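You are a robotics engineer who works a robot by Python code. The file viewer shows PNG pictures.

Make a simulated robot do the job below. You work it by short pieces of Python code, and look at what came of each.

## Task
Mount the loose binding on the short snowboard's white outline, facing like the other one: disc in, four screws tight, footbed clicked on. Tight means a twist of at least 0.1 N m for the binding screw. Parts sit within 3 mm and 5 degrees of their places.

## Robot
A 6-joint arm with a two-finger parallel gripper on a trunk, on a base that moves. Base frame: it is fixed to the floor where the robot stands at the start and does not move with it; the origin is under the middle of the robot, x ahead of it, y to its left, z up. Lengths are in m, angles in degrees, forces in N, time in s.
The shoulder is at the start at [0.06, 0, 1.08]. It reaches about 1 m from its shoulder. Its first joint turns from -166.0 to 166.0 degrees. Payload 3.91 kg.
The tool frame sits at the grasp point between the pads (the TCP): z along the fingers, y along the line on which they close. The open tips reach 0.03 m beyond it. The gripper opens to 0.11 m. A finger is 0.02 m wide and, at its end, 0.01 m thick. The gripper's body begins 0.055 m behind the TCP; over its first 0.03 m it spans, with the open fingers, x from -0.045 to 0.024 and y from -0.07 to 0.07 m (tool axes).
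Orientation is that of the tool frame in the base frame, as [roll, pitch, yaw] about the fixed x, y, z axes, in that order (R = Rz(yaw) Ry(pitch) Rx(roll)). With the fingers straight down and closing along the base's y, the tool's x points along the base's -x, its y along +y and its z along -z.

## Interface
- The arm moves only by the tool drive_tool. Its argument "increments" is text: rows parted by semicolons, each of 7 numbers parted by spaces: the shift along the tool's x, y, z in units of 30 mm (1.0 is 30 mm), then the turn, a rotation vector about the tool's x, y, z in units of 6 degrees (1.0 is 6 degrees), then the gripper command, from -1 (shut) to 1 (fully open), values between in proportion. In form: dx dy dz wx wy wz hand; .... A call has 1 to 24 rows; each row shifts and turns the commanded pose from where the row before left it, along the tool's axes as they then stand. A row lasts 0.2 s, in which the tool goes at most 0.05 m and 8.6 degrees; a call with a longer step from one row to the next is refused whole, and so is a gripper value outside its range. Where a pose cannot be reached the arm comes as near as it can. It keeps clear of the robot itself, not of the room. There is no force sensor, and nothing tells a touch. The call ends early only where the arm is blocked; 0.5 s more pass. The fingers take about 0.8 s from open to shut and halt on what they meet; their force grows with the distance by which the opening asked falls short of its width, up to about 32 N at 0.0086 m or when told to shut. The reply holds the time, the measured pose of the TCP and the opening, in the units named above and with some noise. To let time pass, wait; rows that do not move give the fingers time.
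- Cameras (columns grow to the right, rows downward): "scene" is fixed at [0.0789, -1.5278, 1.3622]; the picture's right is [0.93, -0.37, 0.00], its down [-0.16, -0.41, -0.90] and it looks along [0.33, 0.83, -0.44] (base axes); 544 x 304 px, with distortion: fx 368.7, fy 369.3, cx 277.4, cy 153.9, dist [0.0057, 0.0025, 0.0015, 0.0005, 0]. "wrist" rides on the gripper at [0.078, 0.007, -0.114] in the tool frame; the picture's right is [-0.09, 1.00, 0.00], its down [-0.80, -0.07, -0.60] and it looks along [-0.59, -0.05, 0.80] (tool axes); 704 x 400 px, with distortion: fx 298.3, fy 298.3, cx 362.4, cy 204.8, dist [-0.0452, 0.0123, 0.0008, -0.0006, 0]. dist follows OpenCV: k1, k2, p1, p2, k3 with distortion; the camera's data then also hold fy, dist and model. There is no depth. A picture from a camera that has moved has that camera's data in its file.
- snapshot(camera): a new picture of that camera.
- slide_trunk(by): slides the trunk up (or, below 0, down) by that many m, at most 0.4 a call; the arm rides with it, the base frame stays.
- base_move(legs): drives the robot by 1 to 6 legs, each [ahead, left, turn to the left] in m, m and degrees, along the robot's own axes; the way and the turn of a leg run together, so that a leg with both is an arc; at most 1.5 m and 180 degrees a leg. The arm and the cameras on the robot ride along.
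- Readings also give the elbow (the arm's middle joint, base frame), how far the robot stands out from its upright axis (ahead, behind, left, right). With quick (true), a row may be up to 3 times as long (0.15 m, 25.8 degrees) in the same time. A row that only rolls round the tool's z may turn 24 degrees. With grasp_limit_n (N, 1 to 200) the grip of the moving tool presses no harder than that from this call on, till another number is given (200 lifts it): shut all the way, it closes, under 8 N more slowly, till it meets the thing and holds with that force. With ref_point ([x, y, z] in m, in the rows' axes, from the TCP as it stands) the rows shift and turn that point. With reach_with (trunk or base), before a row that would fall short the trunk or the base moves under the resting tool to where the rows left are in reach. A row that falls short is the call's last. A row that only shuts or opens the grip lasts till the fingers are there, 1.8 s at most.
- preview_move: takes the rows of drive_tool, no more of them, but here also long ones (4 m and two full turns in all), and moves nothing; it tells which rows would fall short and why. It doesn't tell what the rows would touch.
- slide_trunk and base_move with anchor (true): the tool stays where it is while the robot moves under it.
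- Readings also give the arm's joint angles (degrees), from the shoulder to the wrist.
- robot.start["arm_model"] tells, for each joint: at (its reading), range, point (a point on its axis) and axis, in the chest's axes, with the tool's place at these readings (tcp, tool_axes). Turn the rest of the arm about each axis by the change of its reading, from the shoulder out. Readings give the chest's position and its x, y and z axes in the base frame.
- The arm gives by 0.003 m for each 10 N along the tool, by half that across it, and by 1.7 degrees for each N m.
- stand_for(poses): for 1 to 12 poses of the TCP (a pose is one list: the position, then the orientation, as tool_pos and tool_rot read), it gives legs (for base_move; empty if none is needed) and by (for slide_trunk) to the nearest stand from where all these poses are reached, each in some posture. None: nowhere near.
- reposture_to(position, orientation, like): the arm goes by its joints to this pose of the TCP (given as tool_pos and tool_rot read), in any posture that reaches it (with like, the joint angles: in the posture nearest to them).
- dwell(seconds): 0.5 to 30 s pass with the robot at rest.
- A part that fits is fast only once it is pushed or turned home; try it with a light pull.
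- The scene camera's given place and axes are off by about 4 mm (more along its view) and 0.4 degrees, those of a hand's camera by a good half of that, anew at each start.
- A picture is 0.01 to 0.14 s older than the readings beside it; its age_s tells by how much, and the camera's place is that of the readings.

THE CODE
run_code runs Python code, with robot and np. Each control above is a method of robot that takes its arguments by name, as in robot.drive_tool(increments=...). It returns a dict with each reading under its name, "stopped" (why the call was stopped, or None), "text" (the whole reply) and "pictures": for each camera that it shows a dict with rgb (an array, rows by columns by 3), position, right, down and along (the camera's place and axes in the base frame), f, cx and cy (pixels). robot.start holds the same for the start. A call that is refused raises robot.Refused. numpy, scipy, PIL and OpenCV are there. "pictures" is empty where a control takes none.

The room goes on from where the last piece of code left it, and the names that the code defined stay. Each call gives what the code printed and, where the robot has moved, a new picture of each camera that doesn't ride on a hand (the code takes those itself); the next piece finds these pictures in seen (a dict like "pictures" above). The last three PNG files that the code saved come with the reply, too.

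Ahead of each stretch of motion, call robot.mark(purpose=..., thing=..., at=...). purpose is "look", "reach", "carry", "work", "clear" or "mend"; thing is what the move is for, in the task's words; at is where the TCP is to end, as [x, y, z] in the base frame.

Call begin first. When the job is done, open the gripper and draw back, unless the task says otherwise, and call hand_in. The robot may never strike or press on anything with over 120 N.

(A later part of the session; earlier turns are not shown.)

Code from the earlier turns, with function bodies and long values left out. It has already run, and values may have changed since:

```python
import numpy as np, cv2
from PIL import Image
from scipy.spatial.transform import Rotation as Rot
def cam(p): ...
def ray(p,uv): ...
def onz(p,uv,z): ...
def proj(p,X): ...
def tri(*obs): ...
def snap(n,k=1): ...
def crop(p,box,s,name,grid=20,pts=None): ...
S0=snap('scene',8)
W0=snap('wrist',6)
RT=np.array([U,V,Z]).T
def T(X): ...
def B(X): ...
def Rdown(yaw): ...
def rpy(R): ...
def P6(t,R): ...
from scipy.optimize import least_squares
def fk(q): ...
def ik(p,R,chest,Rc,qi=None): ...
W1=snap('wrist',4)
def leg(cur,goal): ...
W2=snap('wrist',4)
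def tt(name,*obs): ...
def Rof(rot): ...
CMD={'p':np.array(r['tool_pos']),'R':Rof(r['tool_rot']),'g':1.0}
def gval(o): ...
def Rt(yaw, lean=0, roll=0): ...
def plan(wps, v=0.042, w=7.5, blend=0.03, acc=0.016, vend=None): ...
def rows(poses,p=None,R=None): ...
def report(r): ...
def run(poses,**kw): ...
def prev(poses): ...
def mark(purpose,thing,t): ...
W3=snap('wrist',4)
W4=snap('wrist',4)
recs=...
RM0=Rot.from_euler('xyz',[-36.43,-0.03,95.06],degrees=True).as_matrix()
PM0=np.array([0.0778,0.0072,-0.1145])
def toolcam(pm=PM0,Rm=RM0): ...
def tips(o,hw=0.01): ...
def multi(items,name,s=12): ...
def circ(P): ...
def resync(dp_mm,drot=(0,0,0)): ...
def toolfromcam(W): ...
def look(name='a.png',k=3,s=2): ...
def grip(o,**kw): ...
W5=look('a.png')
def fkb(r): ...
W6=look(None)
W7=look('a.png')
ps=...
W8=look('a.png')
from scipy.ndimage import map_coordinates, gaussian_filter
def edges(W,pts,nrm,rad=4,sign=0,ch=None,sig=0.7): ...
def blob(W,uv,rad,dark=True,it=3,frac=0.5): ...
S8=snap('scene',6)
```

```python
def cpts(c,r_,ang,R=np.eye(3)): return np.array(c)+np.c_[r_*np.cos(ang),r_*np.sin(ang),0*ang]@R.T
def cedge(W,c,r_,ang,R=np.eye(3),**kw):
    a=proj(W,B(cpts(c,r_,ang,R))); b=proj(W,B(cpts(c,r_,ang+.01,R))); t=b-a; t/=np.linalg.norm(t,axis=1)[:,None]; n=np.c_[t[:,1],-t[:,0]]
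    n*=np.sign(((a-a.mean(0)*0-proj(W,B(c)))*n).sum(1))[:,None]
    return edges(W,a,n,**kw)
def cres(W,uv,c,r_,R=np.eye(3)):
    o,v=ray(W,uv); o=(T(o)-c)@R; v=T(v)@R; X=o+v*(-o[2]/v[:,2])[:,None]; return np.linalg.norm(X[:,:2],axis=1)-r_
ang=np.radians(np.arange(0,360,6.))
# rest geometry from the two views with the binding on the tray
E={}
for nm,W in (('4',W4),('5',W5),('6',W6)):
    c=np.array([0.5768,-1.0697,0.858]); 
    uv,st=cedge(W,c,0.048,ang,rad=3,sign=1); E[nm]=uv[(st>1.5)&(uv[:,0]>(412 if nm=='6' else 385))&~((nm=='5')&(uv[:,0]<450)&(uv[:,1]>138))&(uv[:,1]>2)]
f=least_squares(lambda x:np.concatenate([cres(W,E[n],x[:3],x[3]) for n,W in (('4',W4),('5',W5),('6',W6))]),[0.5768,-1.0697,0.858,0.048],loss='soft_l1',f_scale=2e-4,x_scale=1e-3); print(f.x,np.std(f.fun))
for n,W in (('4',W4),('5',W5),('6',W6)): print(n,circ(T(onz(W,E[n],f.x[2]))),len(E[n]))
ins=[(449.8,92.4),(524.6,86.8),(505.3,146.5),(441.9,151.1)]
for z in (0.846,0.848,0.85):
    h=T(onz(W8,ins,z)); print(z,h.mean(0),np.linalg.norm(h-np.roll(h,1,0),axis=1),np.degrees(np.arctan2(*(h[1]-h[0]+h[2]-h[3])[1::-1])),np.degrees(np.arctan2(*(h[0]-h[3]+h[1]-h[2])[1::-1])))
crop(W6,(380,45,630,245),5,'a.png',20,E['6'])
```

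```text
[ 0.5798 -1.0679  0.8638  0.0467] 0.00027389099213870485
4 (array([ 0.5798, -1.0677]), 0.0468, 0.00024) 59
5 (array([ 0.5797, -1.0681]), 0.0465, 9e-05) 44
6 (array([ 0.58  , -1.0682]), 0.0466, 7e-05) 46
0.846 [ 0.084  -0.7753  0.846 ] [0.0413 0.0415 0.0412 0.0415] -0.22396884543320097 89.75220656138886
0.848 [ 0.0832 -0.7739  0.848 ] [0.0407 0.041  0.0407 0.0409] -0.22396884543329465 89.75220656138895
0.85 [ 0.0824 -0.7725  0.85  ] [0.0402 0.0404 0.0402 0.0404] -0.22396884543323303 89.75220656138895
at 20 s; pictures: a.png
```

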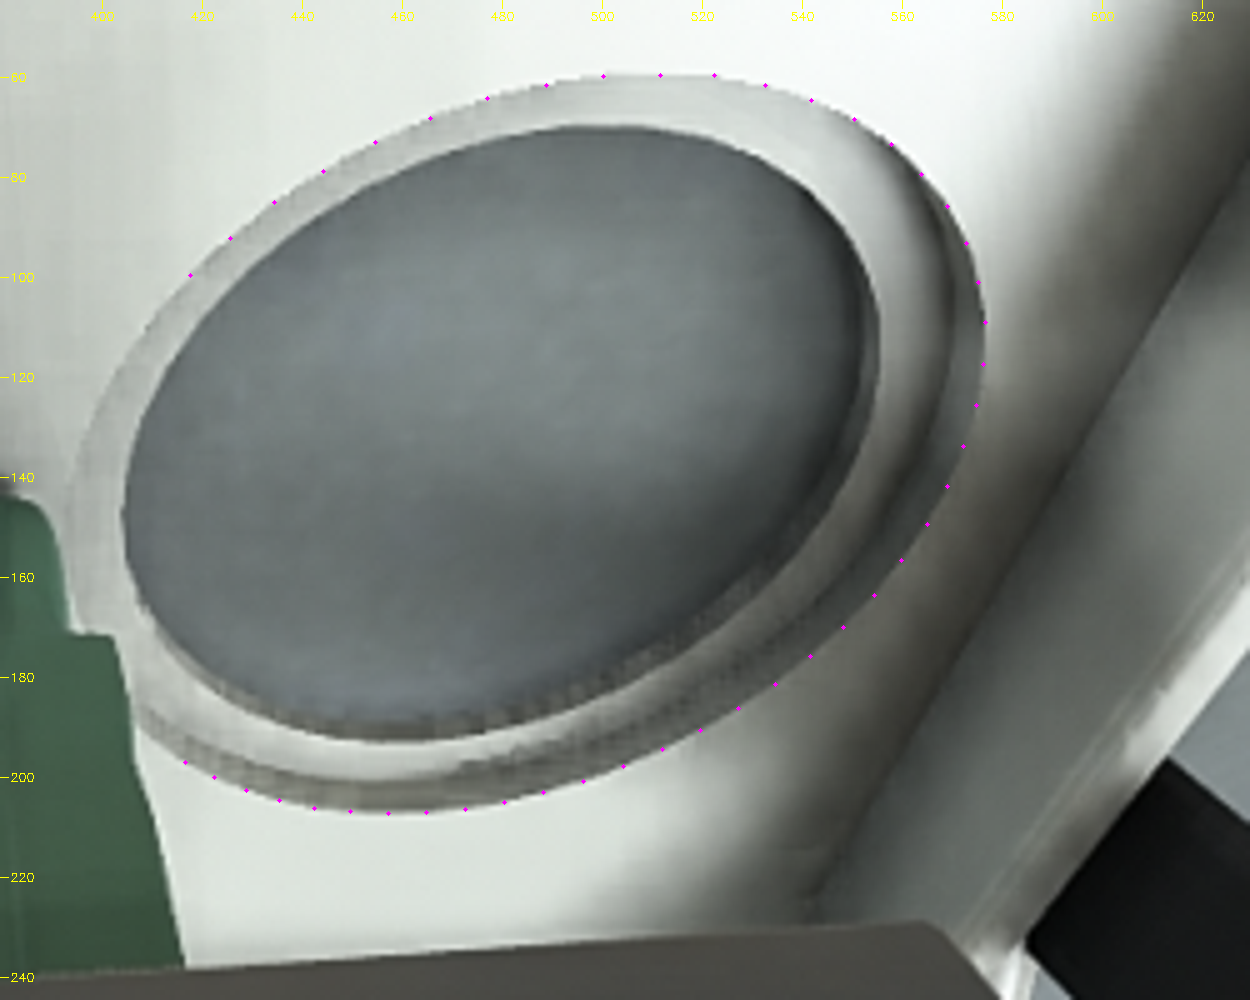

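```python
VW={'S':S0,'0':W0,'1':W1,'2':W2,'3':W3,'4':W4,'5':W5,'8':W8}
OB={}  # name -> {view: uv}
def add(n,**k):
    OB.setdefault(n,{}).update({a[1:]:np.array(b,float) for a,b in k.items()})
add('i0',vS=(222,191.5),v1=blob(W1,(109.6,52.3),3.2),v2=blob(W2,(339.3,3.7),3.2),v8=ins[0])
add('i1',vS=(235.3,186.7),v1=blob(W1,(142.7,67.5),3.2),v8=ins[1])
add('i2',vS=(243.3,193.2),v1=blob(W1,(140.3,95.5),3),v2=blob(W2,(376.5,37.3),3.2),v3=blob(W3,(133.5,5.3),3.2),v8=ins[2])
add('i3',vS=(229.6,198.3),v1=blob(W1,(108.6,81.3),3),v2=blob(W2,(344,41.3),3.2),v3=blob(W3,(110.3,24),3.2),v8=ins[3])
for n,s_,w2,w3,w1 in [('d0',(307.3,227.3),(406.3,191.3),(268,156.8),(141.3,220)),('d1',(321.3,221),(431.5,189.3),(291.7,145.4),(165,228.7)),('d2',(333.7,230.5),(430.4,209.3),(307,168.4),None),('d3',(319.3,237.3),(406.3,211),(284,178.5),(139,234.8))]:
    add(n,vS=blob(S0,s_,3),v2=blob(W2,w2,3.5),v3=blob(W3,w3,3.5))
    if w1: add(n,v1=blob(W1,w1,3.5))
add('blk',v4=(370.3,222.7),v3=(418,62.3),v2=(556.5,164.3))
add('s4',v4=(382.3,234),v3=(408,83.3),v2=(543.7,177))
add('spot',v4=blob(W4,(303.8,237),3,False),v2=blob(W2,(537,94.5),3.5,False),v1=blob(W1,(270.3,201.3),3,False),vS=(329.8,186))
add('spot2',v2=blob(W2,(269.8,143),3.5),v3=blob(W3,(129.3,154),3.5),v1=blob(W1,(11.5,115.5),4),vS=blob(S0,(203.7,249.2),3))
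add('strapA',v4=(320,11),v5=(237,140)); add('fa',v4=(603.5,152.5),v3=(648.7,149.5)); add('fb',v4=(579,184),v3=(617,162))
for n,o in OB.items():
    X,e=tri(*[(VW[k],uv) for k,uv in o.items()]); print(n,T(X),e)
# rectified views of the board for more tie points
def rect(W,z,box,res=0.0005):
    u=np.arange(box[0],box[1],res); v=np.arange(box[3],box[2],-res); uu,vv=np.meshgrid(u,v)
    X=B(np.c_[uu.ravel(),vv.ravel(),np.full(uu.size,z)]); m=proj(W,X)
    c,R,K,d=cam(W); Y=(X-c)@R.T; m[(Y[:,2]<.01)|(np.hypot(Y[:,0],Y[:,1])>1.7*Y[:,2])]=-10
    m=m.reshape(*uu.shape,2).astype(np.float32); return cv2.remap(W['rgb'],m[...,0],m[...,1],cv2.INTER_CUBIC)
Image.fromarray(np.vstack([rect(W,0.849,(-0.25,0.45,-0.89,-0.66)) for W in (W1,W2,W8)])).save('a.png')
```

```text
i0 [ 0.0612 -0.7533  0.8478] [0.0017, 0.0007, 0.0005, 0.0017]
i1 [ 0.1013 -0.7534  0.8483] [0.002, 0.0006, 0.0021]
i2 [ 0.1013 -0.7931  0.8488] [0.002, 0.0009, 0.0003, 0.001, 0.0017]
i3 [ 0.061  -0.793   0.8486] [0.0019, 0.0008, 0.0003, 0.0012, 0.0015]
d0 [ 0.1284 -1.0148  0.864 ] [0.001, 0.0008, 0.0007, 0.0013]
d1 [ 0.1685 -1.0157  0.864 ] [0.0012, 0.0008, 0.0008, 0.0016]
d2 [ 0.1675 -1.0557  0.8632] [0.0005, 0.0008, 0.0005]
d3 [ 0.1273 -1.0549  0.8641] [0.001, 0.0009, 0.0007, 0.0013]
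blk [ 0.3641 -0.9942  0.8574] [0.0009, 0.0007, 0.0004]
s4 [ 0.3443 -1.01    0.8644] [0.0012, 0.0003, 0.0009]
spot [ 0.3174 -0.888   0.8398] [0.0018, 0.0006, 0.0019, 0.0022]
spot2 [-0.0733 -0.9185  0.8397] [0.0006, 0.0013, 0.0009, 0.0008]
strapA [ 0.6468 -0.9828  0.935 ] [0.0006, 0.0006]
fa [ 0.553  -1.1637  0.9571] [0.0008, 0.0008]
fb [ 0.5207 -1.1633  0.9565] [0.0009, 0.0009]
at 20 s; pictures: a.png
```

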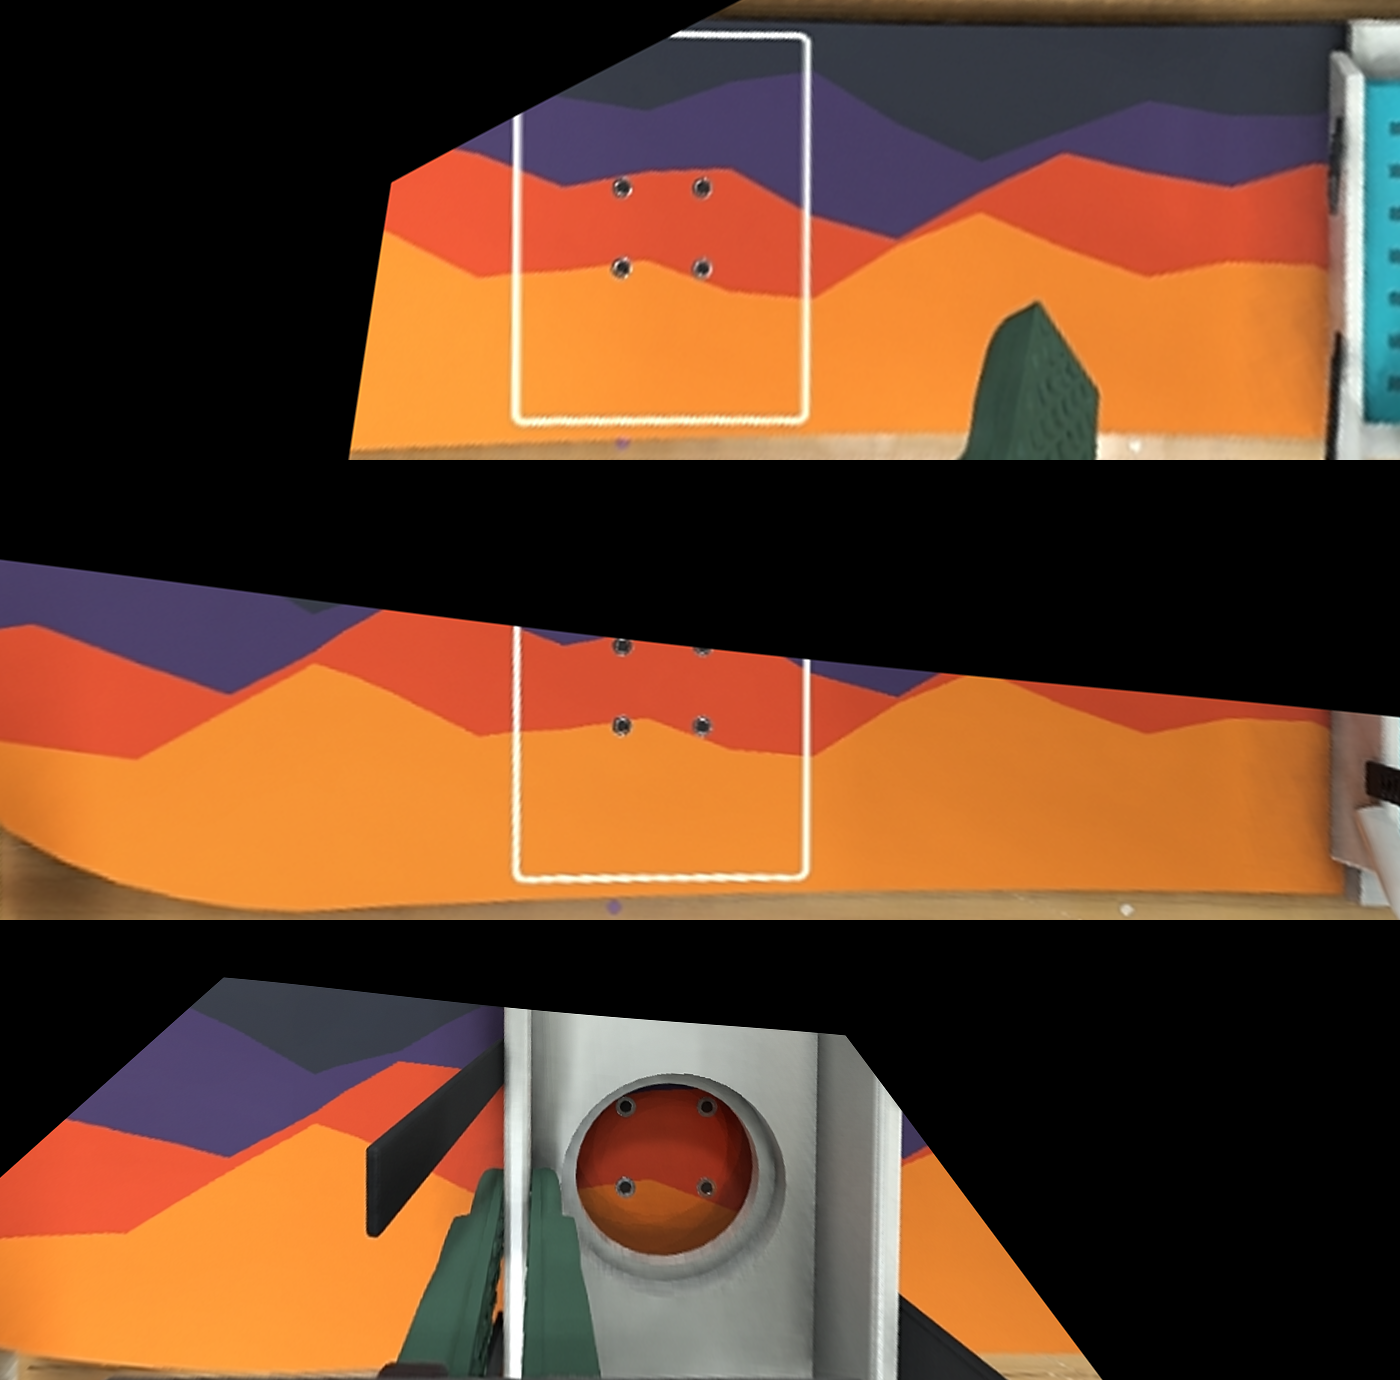

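```python
def tie(name,u,v,z,views,half=0.012):
    ref=None
    for k in views:
        W=VW[k]; res=0.0004
        im=cv2.GaussianBlur(rect(W,z,(u-half-.006,u+half+.006,v-half-.006,v+half+.006),res),(0,0),1.5).astype(np.float32)
        im=(im+8)/(im+8).sum(2,keepdims=True)
        if ref is None: ref=im[15:-15,15:-15]; d=np.zeros(2)
        else:
            sc=cv2.matchTemplate(im,ref,cv2.TM_CCOEFF_NORMED); j,i=np.unravel_index(sc.argmax(),sc.shape)
            if min(i,j)<1 or i>sc.shape[1]-2 or j>sc.shape[0]-2 or sc.max()<0.9: print('skip',name,k,sc.max()); continue
            di=0.5*(sc[j,i-1]-sc[j,i+1])/(sc[j,i-1]-2*sc[j,i]+sc[j,i+1]); dj=0.5*(sc[j-1,i]-sc[j+1,i])/(sc[j-1,i]-2*sc[j,i]+sc[j+1,i])
            d=np.array([i+di-15,-(j+dj-15)])*res
        OB.setdefault(name,{})[k]=proj(W,B([u+d[0],v+d[1],z]))[0]
tie('p0',-0.0925,-0.7615,0.85,'28'); tie('p1',-0.135,-0.7765,0.85,'28'); tie('p2',-0.011,-0.798,0.849,'123'); tie('p3',0.24,-0.766,0.849,'1S'); tie('p4',0.325,-0.798,0.849,'21S')
tie('c0',0.008,-0.8705,0.849,'213S',0.008); tie('c1',0.153,-0.869,0.849,'213S',0.008); tie('c2',0.153,-0.678,0.849,'1S',0.008); tie('p5',0.156,-0.809,0.849,'21S')
READ={'0':recs[0][1:],'1':recs[1][1:],'2':recs[2][1:],'3':recs[3][1:],'4':recs[4][1:]}
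READ={k:(np.array(a),Rof(b)) for k,(a,b) in READ.items()}
READ['5']=W5['read']; READ['8']=W8['read']
TIPOBS=[(0.11,[(254.3,155.5),(264.7,185.6),(468.3,137.7),(464,171)]),(0.07,[(290.7,151.9),(298.4,183),(429.8,140.7),(428.1,174)])]
def mkcam(W,c,Rm):
    p=dict(W); p['position']=c; p['right'],p['down'],p['along']=Rm.T; return p
def rv(x): return Rot.from_rotvec(x).as_matrix()
def BA(extra=None,verbose=True):
    ks=[k for k in VW if k!='S' and any(k in o for o in OB.values())]; ns=[n for n in OB if len(OB[n])>1]
    X0=np.array([tri(*[(VW[k],uv) for k,uv in OB[n].items()])[0] for n in ns]); TP={k:toolfromcam(VW[k]) for k in ks}
    def unpack(x):
        pm=PM0+x[:3]; Rm=RM0@rv(x[3:6]); cs,Rs,_,_=cam(S0); C={'S':mkcam(S0,cs+x[6:9],Rs.T@rv(x[9:12]))}; TT={}
        for i,k in enumerate(ks):
            d=x[20+6*i:26+6*i]; p=TP[k][0]+d[:3]; R=rv(d[3:])@TP[k][1]; TT[k]=(p,R); C[k]=mkcam(VW[k],p+R@pm,R@Rm)
        return pm,Rm,C,TT,X0+x[20+6*len(ks):].reshape(-1,3)
    def res(x):
        pm,Rm,C,TT,X=unpack(x); o=[x[:3]/.002,x[3:6]/.004,x[6:9]/.004,x[9:12]/.007,x[12:15]/.0004,x[15:18]/.0008,[x[18]/.003,x[19]/.0005]]
        for i,k in enumerate(ks):
            d=x[20+6*i:26+6*i]; p,R=TT[k]
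            o+=[(d[:3]-R@x[12:15])/.0007,(d[3:]-R@x[15:18])/.0016,(p-READ[k][0])/.0007,Rot.from_matrix(R@READ[k][1].T).as_rotvec()/.0018]
        for k in C:
            idx=[i for i,n in enumerate(ns) if k in OB[n]]
            o.append((proj(C[k],X[idx])-np.array([OB[ns[i]][k] for i in idx])).ravel()/.35)
        for g in 'id':
            Q=X[[ns.index(g+str(j)) for j in range(4)]]; o+=[(np.linalg.norm(Q-np.roll(Q,1,0),axis=1)-.04)/.0001,(Q[:,2]-Q[:,2].mean())/.0001]
        for op,uv in TIPOBS:
            t_=tips(op+.0036+x[18]); t_[:,2]+=x[19]; o.append((proj(toolcam(pm,Rm),t_)-np.array(uv)).ravel()/.5)
        return np.concatenate(o)
    f=least_squares(res,np.zeros(20+6*len(ks)+3*len(ns)),x_scale=1e-3,loss='soft_l1',f_scale=2.0)
    pm,Rm,C,TT,X=unpack(f.x); cov=np.linalg.inv(f.jac.T@f.jac); sd=np.sqrt(np.diag(cov))
    if verbose:
        print('cost',f.cost,len(f.fun),len(f.x)); print('mount mm',f.x[:3]*1e3,'+-',sd[:3]*1e3,'deg',np.degrees(f.x[3:6]),np.degrees(sd[3:6])); print('scene',f.x[6:9]*1e3,np.degrees(f.x[9:12]),'nominal',f.x[12:15]*1e3,np.degrees(f.x[15:18]),f.x[18:20]*1e3)
        for i,k in enumerate(ks): print(k,T(f.x[20+6*i:23+6*i])*1e3,T(np.degrees(f.x[23+6*i:26+6*i])),'read',T(TT[k][0]-READ[k][0])*1e3)
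    return pm,Rm,C,TT,dict(zip(ns,T(X)))
PM,RM,CC,TT,PT=BA()
for n in PT: print(n,PT[n])
```

```text
skip c0 S 0.89860404
skip c1 S 0.76514953
skip c2 S 0.37059382
skip p5 S 0.89089394
cost 30.849324056421217 268 125
mount mm [-0.2692  0.2597  0.2388] +- [0.4858 0.2645 0.8194] deg [0.0696 0.0686 0.016 ] [0.097  0.0751 0.0677]
scene [ 0.818   2.6588 -0.7215] [ 0.1453  0.0731 -0.0184] nominal [-0.0411 -0.151   0.0482] [ 0.0155 -0.0046  0.0111] [-0.0335  0.0458]
1 [-0.226  -0.3726 -0.5053] [ 0.0204  0.0482 -0.0001] read [0.2099 0.8562 0.8555]
2 [0.4368 0.0388 0.2134] [-0.0149  0.035  -0.0807] read [-0.1764  0.1097 -0.3975]
3 [-0.6123  0.3739 -0.1027] [-0.0172 -0.0573  0.0157] read [ 0.2585 -0.9318  0.0829]
4 [-0.6872 -0.0499  0.0946] [0.0409 0.0898 0.0524] read [ 0.5178  0.5822 -0.1146]
5 [0.5804 0.4821 0.497 ] [ 0.0395  0.039  -0.0711] read [-0.7477 -0.4465 -0.5206]
8 [-0.2831 -0.264  -0.5725] [ 0.0433  0.0551 -0.0602] read [ 0.0135 -0.2836  0.2986]
i0 [ 0.0624 -0.7525  0.8497]
i1 [ 0.1024 -0.7526  0.8497]
i2 [ 0.1023 -0.7926  0.8497]
i3 [ 0.0622 -0.7925  0.8497]
d0 [ 0.1298 -1.0134  0.8653]
d1 [ 0.1698 -1.0143  0.8653]
d2 [ 0.1687 -1.0543  0.8653]
d3 [ 0.1287 -1.0533  0.8653]
blk [ 0.3645 -0.9943  0.858 ]
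s4 [ 0.3447 -1.0101  0.8649]
spot [ 0.3181 -0.8876  0.8413]
spot2 [-0.071  -0.9174  0.8409]
strapA [ 0.6463 -0.9828  0.9346]
fa [ 0.5528 -1.1642  0.9578]
fb [ 0.521  -1.1625  0.9569]
p0 [-0.0912 -0.7613  0.8495]
p1 [-0.1329 -0.7759  0.8518]
p2 [-0.0097 -0.7969  0.8496]
p3 [ 0.2402 -0.7653  0.8486]
p4 [ 0.3257 -0.7981  0.8498]
c0 [ 0.0092 -0.8702  0.8495]
c1 [ 0.1539 -0.8686  0.8498]
p5 [ 0.1568 -0.8087  0.85  ]
at 20 s; pictures: none, as the robot has not moved
```

```python
def toolpose(W):
    p,R=toolfromcam(W)
    if 'read' in W: p=(p+W['read'][0])/2; R=Rot.from_matrix([R,W['read'][1]]).mean().as_matrix()
    return p,R
def cal(W,pose=None):
    p,R=toolpose(W) if pose is None else pose; return mkcam(W,p+R@PM,R@RM)
C6=cal(W6); C8=CC['8']; SC=CC['S']
for z in (0.861,0.862,0.863,0.864): print(z,circ(T(onz(CC['4'],E['4'],z))),circ(T(onz(CC['5'],E['5'],z))),circ(T(onz(C6,E['6'],z))))
zt_=0.8625; cc,ro,_=circ(T(onz(C6,E['6'],zt_))); c6=np.r_[cc,zt_]
# inner circle (top edge of the step), far side lower edge
uv,st=cedge(C6,c6-[0,0,.007],0.040,ang,rad=3,sign=1)
f=least_squares(lambda x:cres(C6,uv,c6-[0,0,x[0]],x[1]),[.007,.04],loss='soft_l1',f_scale=1e-4,x_scale=1e-3); print('step depth, r',f.x,np.std(f.fun)); sd_,ri=f.x
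lo=[(460,188),(490,183),(520,166),(545,135),(552,112),(430,182)]
f=least_squares(lambda x:cres(C6,lo,c6-[0,0,x[0]],ri),[.012],x_scale=1e-3); print('bottom',f.x,f.fun)
# pose in W8
p6,R6=toolpose(W6); p8,R8=TT['8']; D=RT.T@R8@R6.T@RT; c8=T(p8)+D@(c6-T(p6))
PTS=[(T(onz(C6,[(236,138)],0.9346))[0],(236.5,144.3)),(T(onz(C6,[(611.8,197.5)],0.879))[0],(612.3,193.8)),(T(onz(C6,[(585,233)],0.879))[0],(584.3,230))]
x=np.zeros(6)
for it in range(4):
    c=c8+x[:3]; R=rv(x[3:])@D
    a1=ang[(np.sin(ang)<.75)]
    u1,s1=cedge(C8,c,ro,ang,R,rad=5 if it==0 else 2,sign=1); u1=u1[(s1>3)&(u1[:,1]<170)&((u1[:,0]>420)|(u1[:,1]<135))]
    u2,s2=cedge(C8,c-R[:,2]*sd_,ri,ang,R,rad=5 if it==0 else 2,ch=[-1,1,0],sign=1); u2=u2[(u2[:,1]<-(u2[:,0]-540)*0.45+90)&(s2>4)]
    u3,s3=cedge(C8,c-R[:,2]*f.x[0],ri,ang,R,rad=5 if it==0 else 2,sign=1); u3=u3[(u3[:,1]>-(u3[:,0]-540)*0.45+120)&(s3>4)]
    def rs(x):
        c=c8+x[:3]; R=rv(x[3:])@D
        return np.r_[cres(C8,u1,c,ro,R),cres(C8,u2,c-R[:,2]*sd_,ri,R),cres(C8,u3,c-R[:,2]*f.x[0],ri,R),np.concatenate([(proj(C8,B(c+R@(X-c6)))[0]-uv_)*4e-4 for X,uv_ in PTS])]
    g=least_squares(rs,x,loss='soft_l1',f_scale=2e-4,x_scale=[1e-3]*3+[1e-2]*3); x=g.x
print('shift',x[:3]*1e3,'rot',np.degrees(x[3:]),np.std(g.fun)); cB=c8+x[:3]; RB=rv(x[3:])@D; print(cB,Rot.from_matrix(RB).as_euler('xyz',degrees=True))
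for nm,W,C,z in (('6',W6,C6,0.881),):
    a=T(onz(C,[(326,10),(356.5,10),(345,140),(368.3,140)],z)); print(a)
    a=T(onz(C,[(668,0),(545,222)],zt_)); print(a)
print(T(onz(CC['4'],[(528.5,0),(490,140)],zt_)),T(onz(CC['4'],[(377,163.5),(485,156.3)],zt_)))
crop(W8,(380,45,630,245),5,'a.png',20,np.r_[u1,u2,u3])
```

```text
0.861 (array([ 0.5778, -1.0689]), 0.0473, 0.00024) (array([ 0.5775, -1.0694]), 0.0476, 0.0001) (array([ 0.5785, -1.07  ]), 0.0473, 8e-05)
0.862 (array([ 0.5783, -1.0687]), 0.0471, 0.00024) (array([ 0.5784, -1.069 ]), 0.0472, 0.0001) (array([ 0.5793, -1.0695]), 0.0469, 8e-05)
0.863 (array([ 0.5787, -1.0684]), 0.0469, 0.00024) (array([ 0.5792, -1.0685]), 0.0468, 0.0001) (array([ 0.5801, -1.0691]), 0.0465, 8e-05)
0.864 (array([ 0.5792, -1.0682]), 0.0467, 0.00024) (array([ 0.58  , -1.0681]), 0.0465, 9e-05) (array([ 0.5809, -1.0686]), 0.0462, 8e-05)
step depth, r [0.006  0.0397] 0.0002048386946026406
bottom [0.0102] [-0.0002  0.0006  0.0001 -0.0004  0.0001 -0.0007]
shift [-0.0719  0.3864 -0.6017] rot [0.5551 0.376  0.5714] 0.0002270618535754757
[ 0.0753 -0.7719  0.8746] [ 0.522  -0.5666 90.4081]
[[ 0.6552 -1.0014  0.881 ]
 [ 0.6543 -1.0109  0.881 ]
 [ 0.6054 -1.0009  0.881 ]
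 [ 0.6044 -1.0109  0.881 ]]
[[ 0.6437 -1.1264  0.8625]
 [ 0.5105 -1.1285  0.8625]]
[[ 0.6227 -1.1279  0.8625]
 [ 0.4959 -1.1279  0.8625]] [[ 0.4751 -1.0086  0.8625]
 [ 0.4741 -1.1274  0.8625]]
at 20 s; pictures: a.png
```

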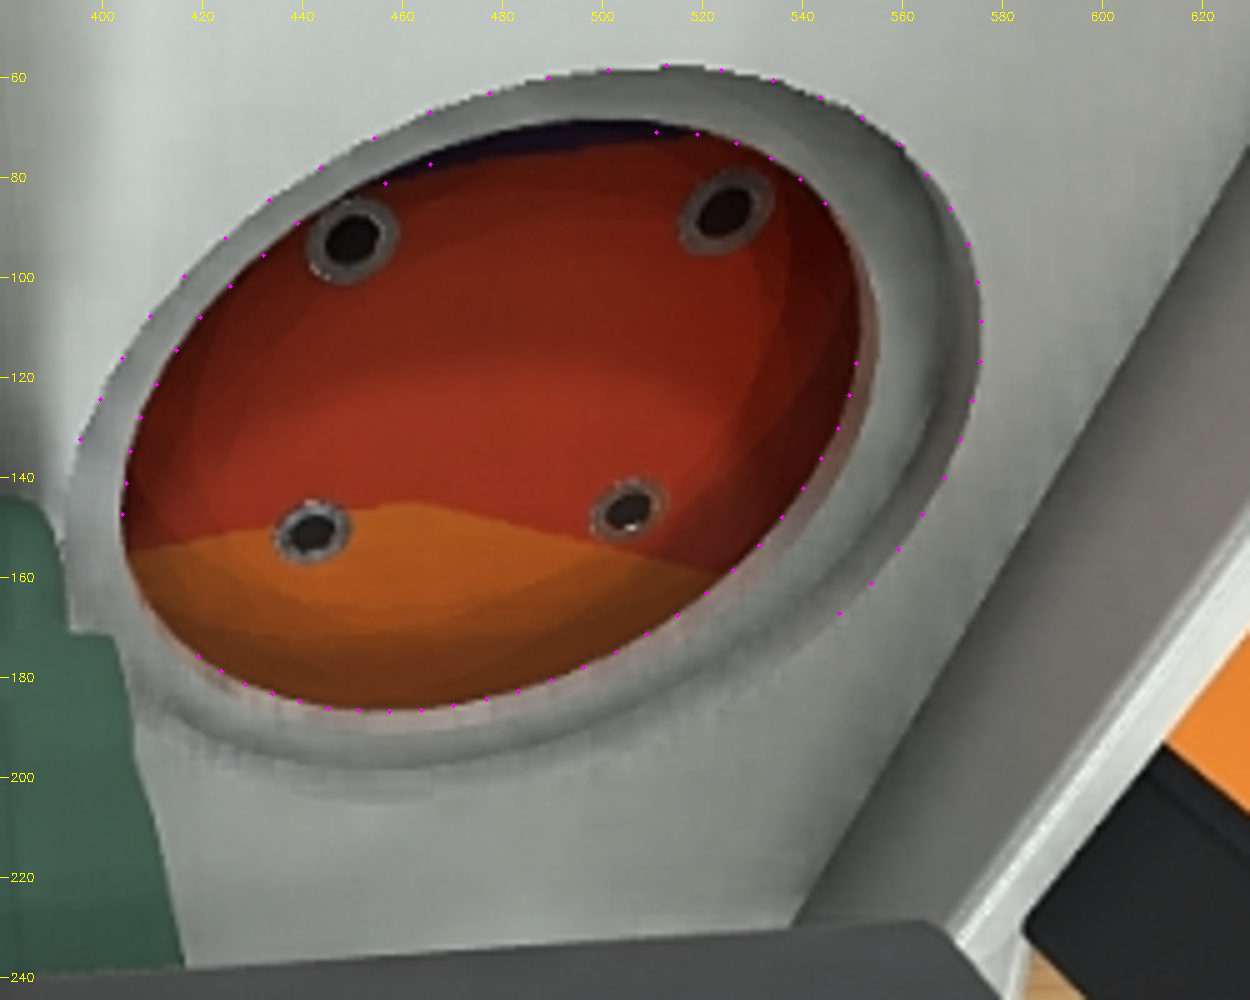

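```python
HC=np.array([0.0823,-0.7726,0.8497])
def corr(c_now,R_now,c_goal,R_goal,tcp_now):
    dR=R_goal@R_now.T; newp=c_goal+dR@(tcp_now-c_now); return T(CMD['p'])+(newp-tcp_now), RT@dR@RT.T@CMD['R']
Rz=lambda a:Rot.from_euler('z',a,degrees=True).as_matrix()
tp,tR=corr(cB,RB,np.r_[HC[:2],0.8625+0.002],Rz(89.9),T(p8)); print(tp)
mark('carry','loose binding',tp-[0,0,.002])
r=run(plan([(tp,tR)],v=0.006,acc=0.004))
W9=look(None); C9=cal(W9)
def fitbind(C,c0,R0):
    x=np.zeros(6)
    for it in range(4):
        c=c0+x[:3]; R=rv(x[3:])@R0
        u1,s1=cedge(C,c,ro,ang,R,rad=3 if it==0 else 2,sign=1); u1=u1[(s1>3)&(u1[:,1]<170)&((u1[:,0]>420)|(u1[:,1]<135))]
        u2,s2=cedge(C,c-R[:,2]*sd_,ri,ang,R,rad=3 if it==0 else 2,ch=[0,1,0],sign=1); u2=u2[(u2[:,1]<-(u2[:,0]-540)*0.45+90)&(s2>4)]
        def rs(x):
            c=c0+x[:3]; R=rv(x[3:])@R0
            return np.r_[cres(C,u1,c,ro,R),cres(C,u2,c-R[:,2]*sd_,ri,R),x[3:]*.05,x[2]*.5]
        g=least_squares(rs,x,loss='soft_l1',f_scale=2e-4,x_scale=[1e-3]*3+[1e-2]*3); x=g.x
    return c0+x[:3],rv(x[3:])@R0,np.std(g.fun)
def carried(c,R,pa,pb):
    D=RT.T@pb[1]@pa[1].T@RT; return T(pb[0])+D@(c-T(pa[0])),D@R
def inserts(C,rad=7):
    P=HC+np.array([[-.02,.02,0],[.02,.02,0],[.02,-.02,0],[-.02,-.02,0]]); uv=np.array([blob(C,a,rad) for a in proj(C,B(P))])
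    f=least_squares(lambda x:(proj(C,B(x[:3]+(P-HC)@Rz(x[3]).T))-uv).ravel(),np.r_[HC,0],x_scale=[1e-3]*3+[1]); return f.x,np.std(f.fun),uv
c9,R9,e=fitbind(C9,*carried(cB,RB,TT['8'],toolpose(W9))); print(c9,Rot.from_matrix(R9).as_euler('xyz',degrees=True),e)
xi,e,uv=inserts(C9); print(xi,e,T(onz(C9,uv,HC[2])).mean(0)); crop(W9,(380,45,630,245),5,'a.png',20,uv)
```

```text
[ 0.021  -0.7679  0.8943]
t 21.9 stopped None tcp [ 0.0191 -0.7671  0.8934] err mm [-1.9  0.7 -0.9] rot err [0.36 0.03 0.12] open 0.0088 q [16.7, 41.0, 0.0, 108.1, 12.5, 19.8, -29.1]
cam-derived tcp [ 0.0185 -0.7675  0.893 ] vs cmd mm [-2.5  0.3 -1.4] [0.31 0.01 0.1 ]
[ 0.0826 -0.7703  0.8637] [-0.1152 -0.2423 90.2976] 6.904752303016304e-05
[ 0.0819 -0.7719  0.8497 -0.2202] 0.07132978144499645 [ 0.0819 -0.7719  0.8497]
at 22 s; pictures: scene, a.png
```

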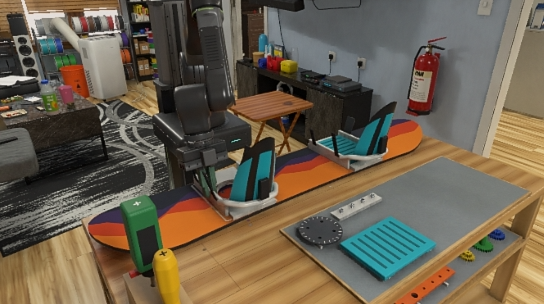

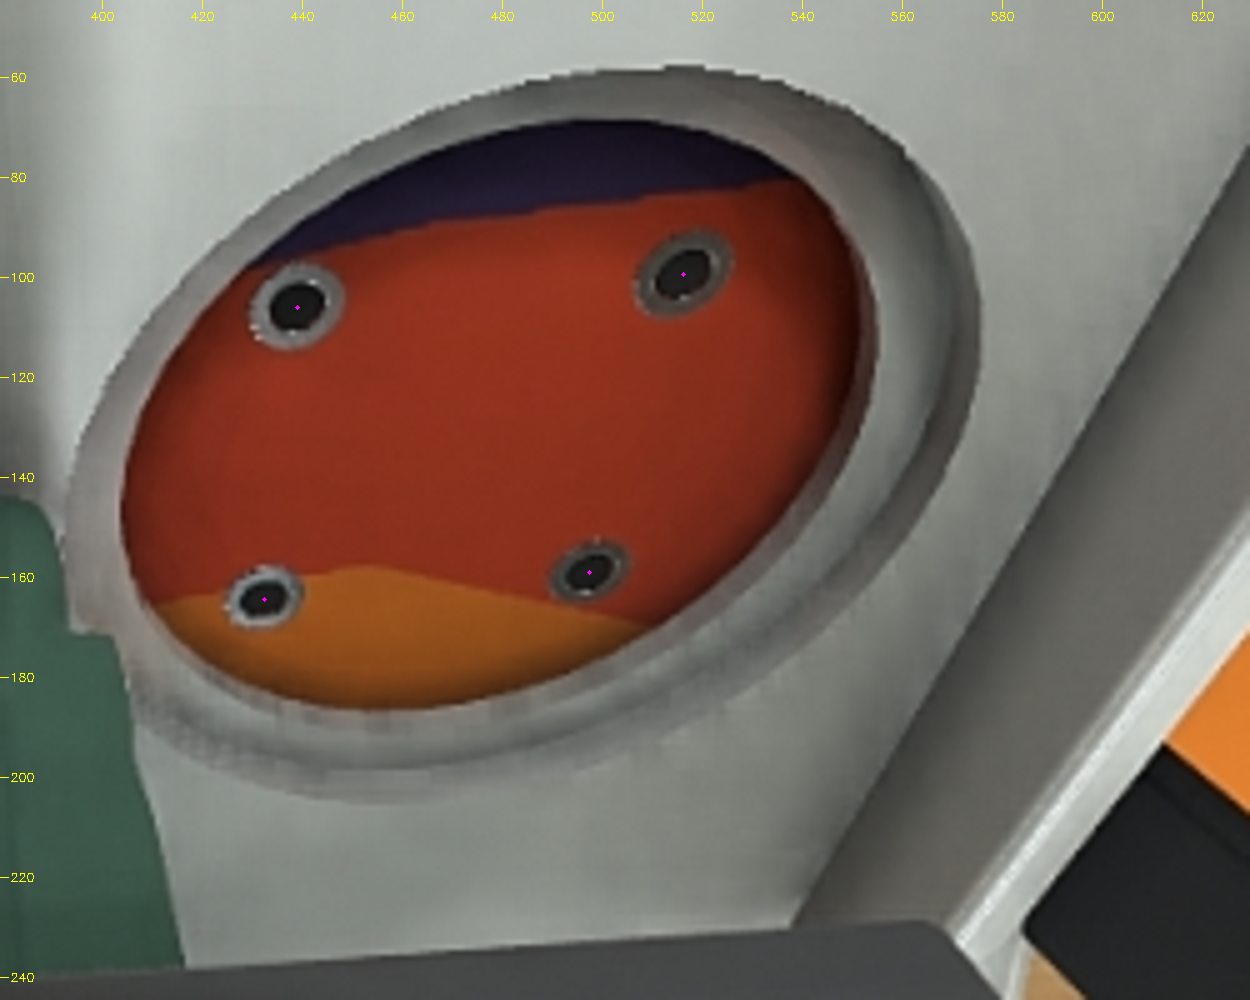

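```python
def seatfit(C,c,R,tray=False):
    x=np.array([0,0,.006,.0105,.0397])
    for it in range(4):
        cc=c+np.r_[x[:2],0]
        u1,s1=cedge(C,cc,ro,ang,R,rad=2,sign=1); u1=u1[(s1>2.5)&((u1[:,1]<165)|tray)&((u1[:,0]>420)|(u1[:,1]<135))]
        u2,s2=cedge(C,cc-R[:,2]*x[2],x[4],ang,R,rad=1.5,ch=[0,1,0],sign=1); m=(u2[:,1]<-(u2[:,0]-540)*0.45+85); u2=u2[(m|tray)&(s2>3)]
        u3,s3=cedge(C,cc-R[:,2]*x[3],x[4],ang,R,rad=2,ch=[0,1,0],sign=-1 if tray else 1,sig=.5); u3=u3[(u3[:,1]>-(u3[:,0]-540)*0.45+130)&(s3>2)]
        def rs(x):
            cc=c+np.r_[x[:2],0]; return np.r_[cres(C,u1,cc,ro,R),cres(C,u2,cc-R[:,2]*x[2],x[4],R),cres(C,u3,cc-R[:,2]*x[3],x[4],R)]
        g=least_squares(rs,x,loss='soft_l1',f_scale=1e-4,x_scale=1e-3); x=g.x
    print(x*1e3,np.std(g.fun),len(u1),len(u2),len(u3)); return x,np.r_[u1,u2,u3]
x6,pp=seatfit(C6,c6,np.eye(3),True); crop(W6,(380,45,630,245),5,'a.png',20,pp)
x9,pp=seatfit(C9,c9,R9); crop(W9,(380,45,630,245),5,'b.png',20,pp)
tt('tray corner',(SC,(279,230)),(CC['2'],(378.5,161.5)),(CC['1'],(124.3,185.3)),(CC['3'],(228,134)))
tt('heel corner',(CC['4'],(485,156.3)),(SC,(445,202)))
```

```text
[ 0.0144  0.0462  5.9283 12.586  39.7141] 0.00034280101533763394 49 60 20
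[ 0.0127  0.0355  5.789  10.0173 39.7458] 6.872668082374188e-05 31 21 22
tray corner [ 0.09   -0.9646  0.8472] [0.0008, 0.0003, 0.0015, 0.0017]
heel corner [ 0.4711 -1.1287  0.8593] [0.0003, 0.0003]
at 22 s; pictures: a.png, b.png
```

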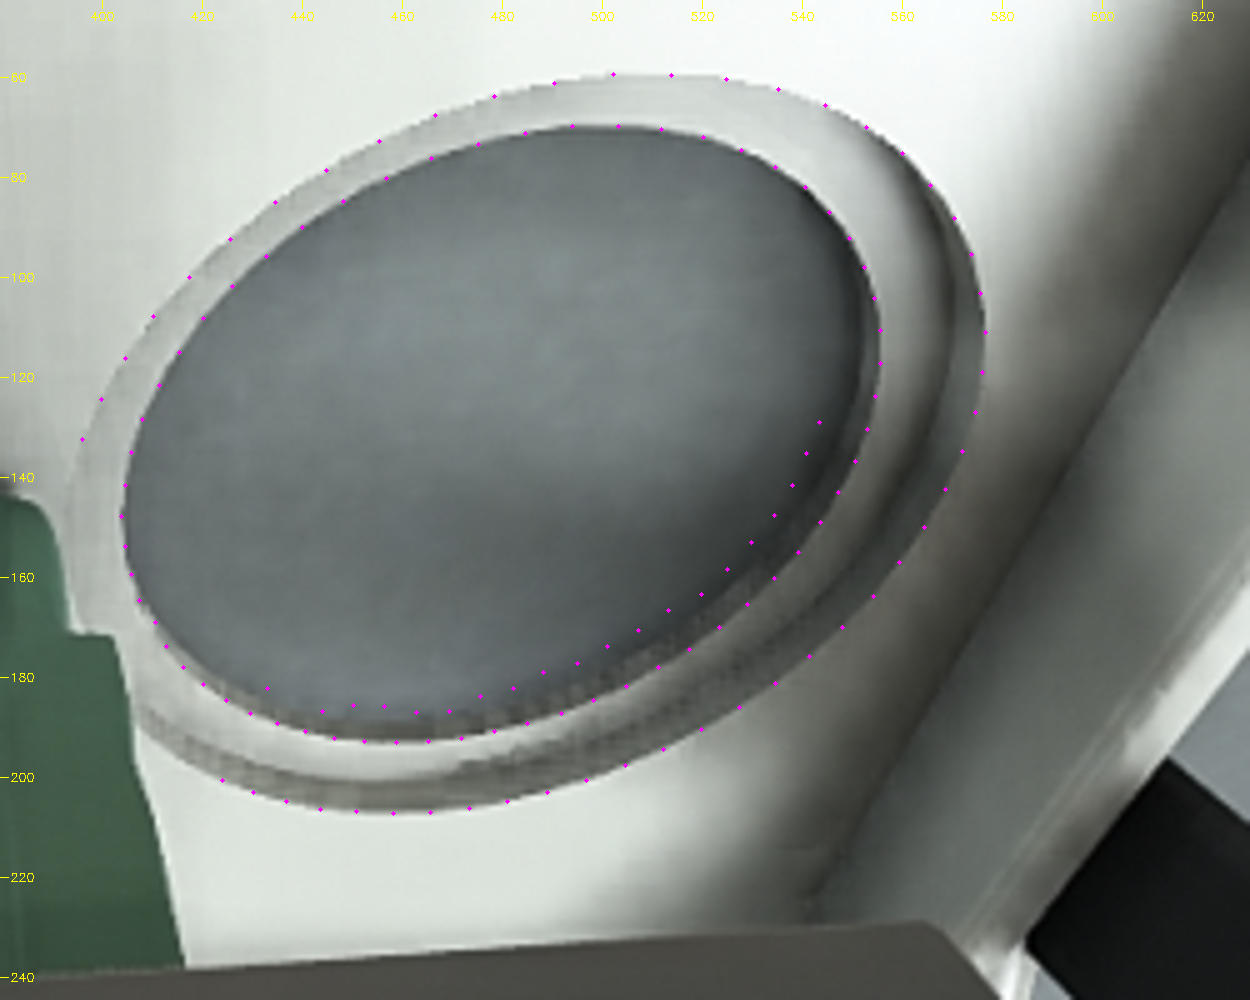

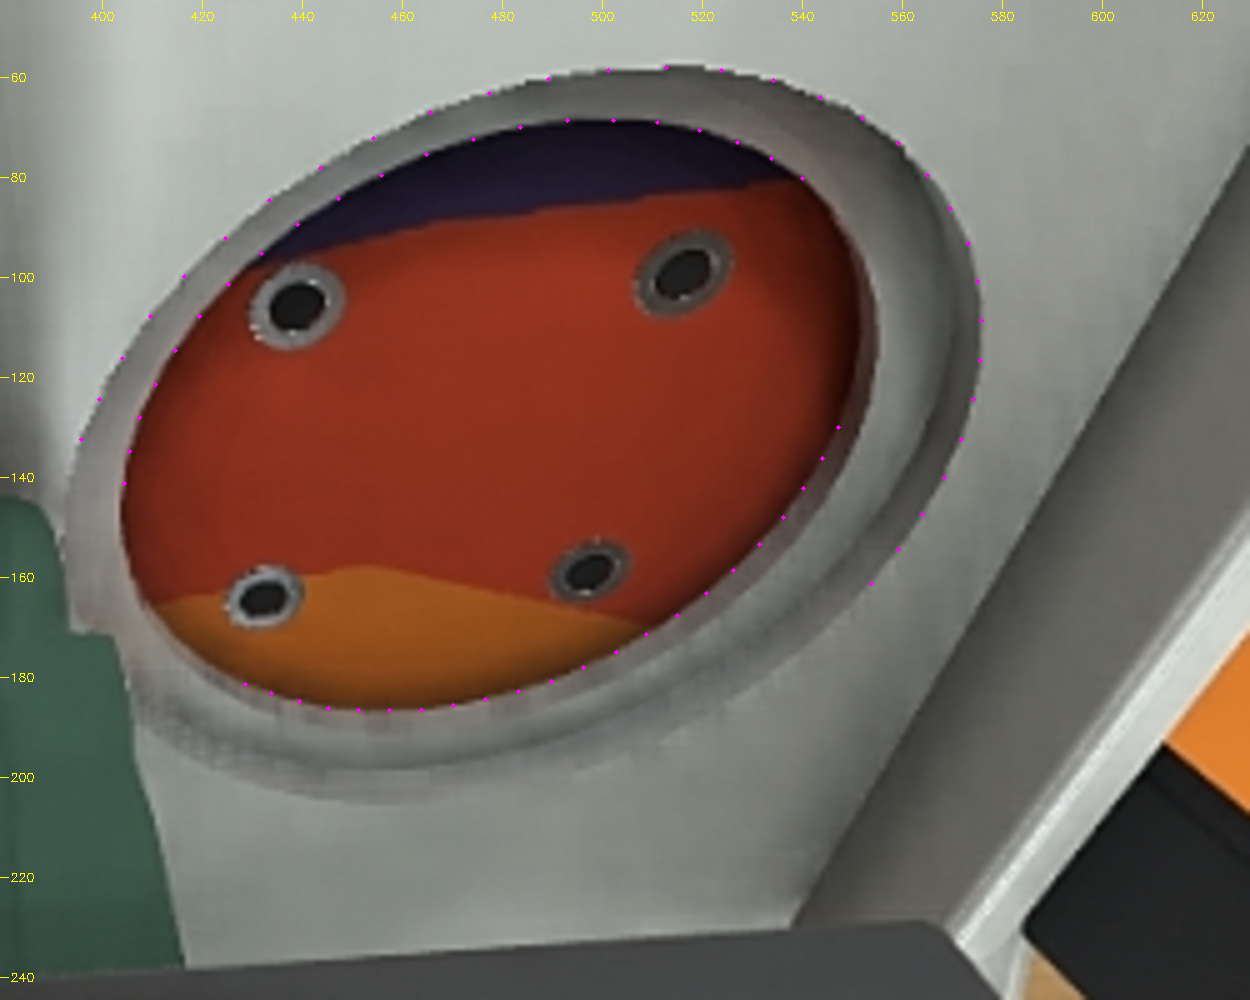

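```python
tp,tR=corr(c9,R9,c9+np.array([-1.3,-0.6,-2.8])*1e-3,Rz(89.95),T(toolpose(W9)[0]))
r=run(plan([(tp,tR)],v=0.002,acc=0.002))
W10=look(None); C10=cal(W10)
def seatcheck(W,c,R):
    C=cal(W); xi,e,uv=inserts(C); c,R,e2=fitbind(C,c,R)
    print('inserts',xi,round(e,2),'seat',c,Rot.from_matrix(R).as_euler('xyz',degrees=True).round(2))
    o=T(C['position']); k=(xi[2]+0.0101-o[2])/(c[2]-o[2]); cr=o+k*(c-o); print('if resting: seat minus inserts mm',((cr-xi[:3])*1e3).round(2),'r',ro*k,'cam over board',o[2]-xi[2]); return c,R
c10,R10=seatcheck(W10,*carried(c9,R9,toolpose(W9),toolpose(W10))); seatcheck(W9,c9,R9)
print(np.abs(W10['rgb'][50:70,480:540].astype(float)-W9['rgb'][50:70,480:540]).mean())
multi([(W9,(380,45,630,245),None,20),(W10,(380,45,630,245),None,20)],'a.png',3.5)
```

```text
t 22.6 stopped None tcp [ 0.0187 -0.7669  0.8931] err mm [-1.1  1.   1.5] rot err [ 0.   -0.37  0.13] open 0.0086 q [17.0, 41.3, 0.0, 108.0, 14.3, 19.1, -30.6]
cam-derived tcp [ 0.0189 -0.7685  0.8914] vs cmd mm [-0.9 -0.5 -0.3] [-0.1  -0.42  0.13]
inserts [ 0.0822 -0.7721  0.8507 -0.1293] 0.07 seat [ 0.0827 -0.7712  0.8631] [-0.37  0.2  89.97]
if resting: seat minus inserts mm [ 1.56 -1.13 10.1 ] r 0.04759573863128289 cam over board 0.1358177173859607
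inserts [ 0.0819 -0.7719  0.8497 -0.2202] 0.07 seat [ 0.0826 -0.7703  0.8637] [-0.11 -0.3  90.3 ]
if resting: seat minus inserts mm [ 2.52 -1.57 10.1 ] r 0.048176789231320065 cam over board 0.1388372674855497
3.5325
at 23 s; pictures: scene, _t.png, a.png
```

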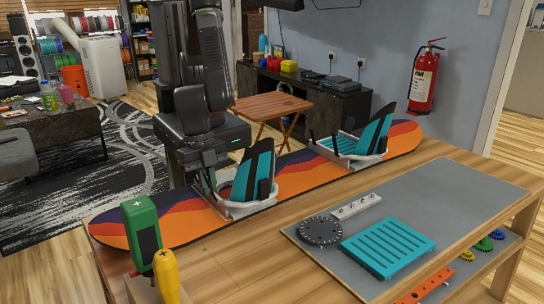

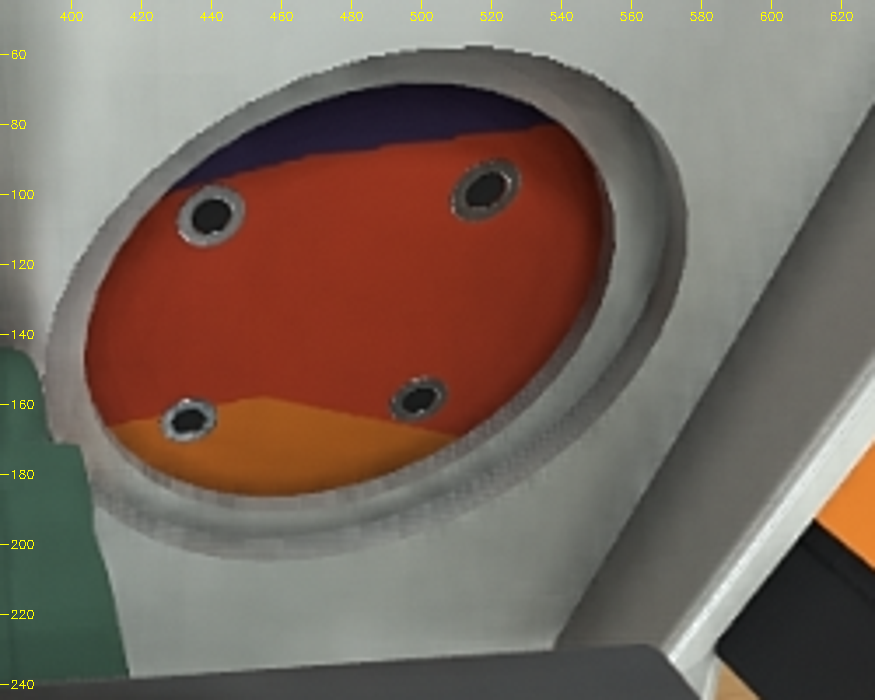

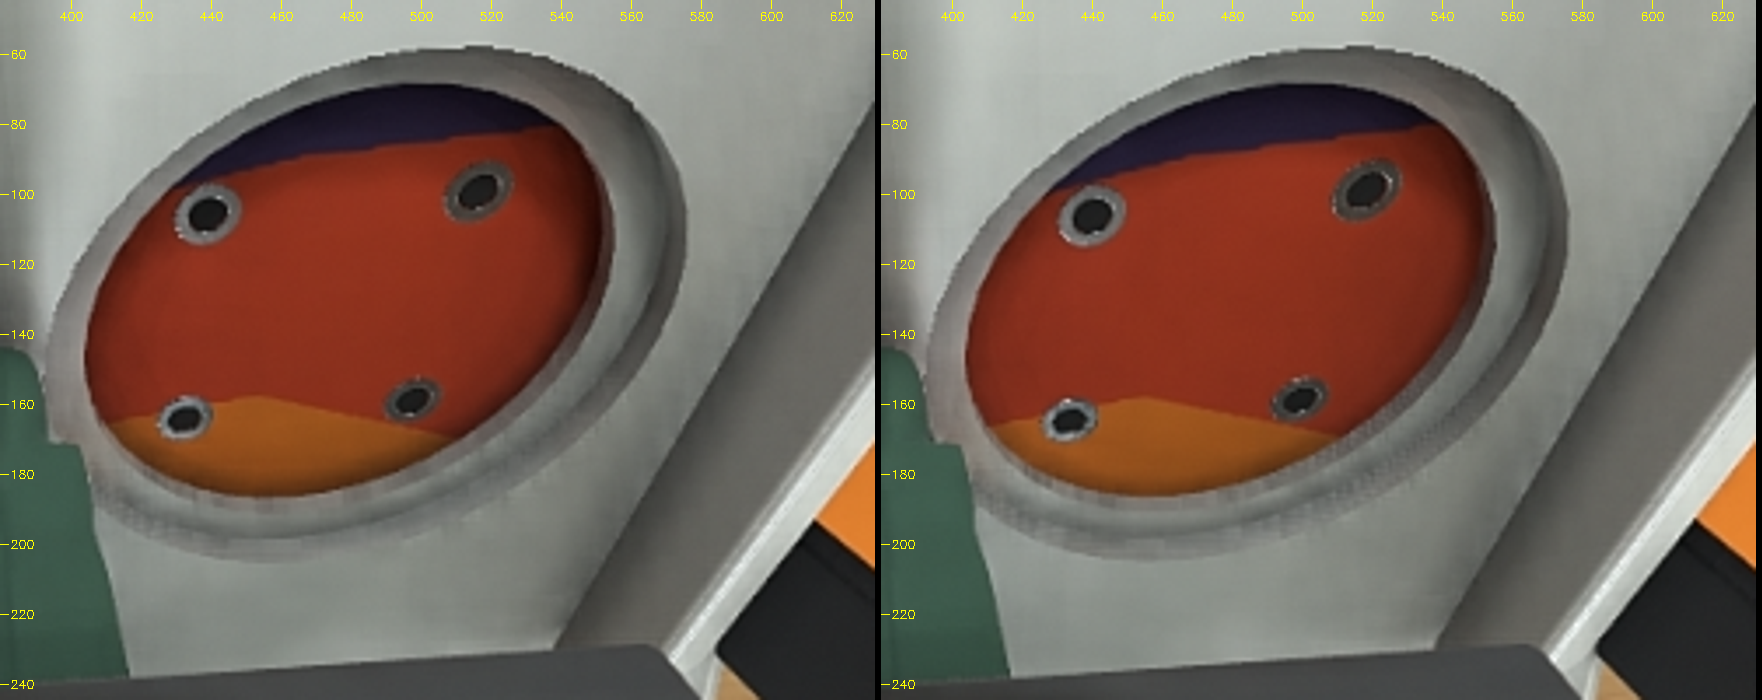

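```python
t0=T(CMD['p']); R0_=CMD['R']
r=run([(B(t0+np.array([-0.9,0.6,0.9])*1e-3),R0_,-1),(B(t0+np.array([-1.8,1.3,0.9])*1e-3),R0_,-1),(B(t0+np.array([-1.8,1.3,0.3])*1e-3),R0_,-1)])
W11=look(None); c11,R11=seatcheck(W11,*carried(c10,R10,toolpose(W10),toolpose(W11)))
crop(W11,(380,45,630,245),4,'a.png')
```

```text
t 23.6 stopped None tcp [ 0.0166 -0.7675  0.8921] err mm [-1.4 -0.8  0.2] rot err [-0.1  -0.36  0.13] open 0.0086 q [17.4, 41.3, 0.0, 108.0, 14.6, 19.1, -31.4]
cam-derived tcp [ 0.016  -0.7673  0.8928] vs cmd mm [-1.9 -0.7  0.9] [-0.18 -0.37  0.01]
inserts [ 0.0821 -0.773   0.8509 -0.2194] 0.1 seat [ 0.0802 -0.771   0.8634] [-0.32  0.17 89.91]
if resting: seat minus inserts mm [-0.84  0.06 10.1 ] r 0.04757819636520048 cam over board 0.13561128124891364
at 24 s; pictures: scene, a.png
```

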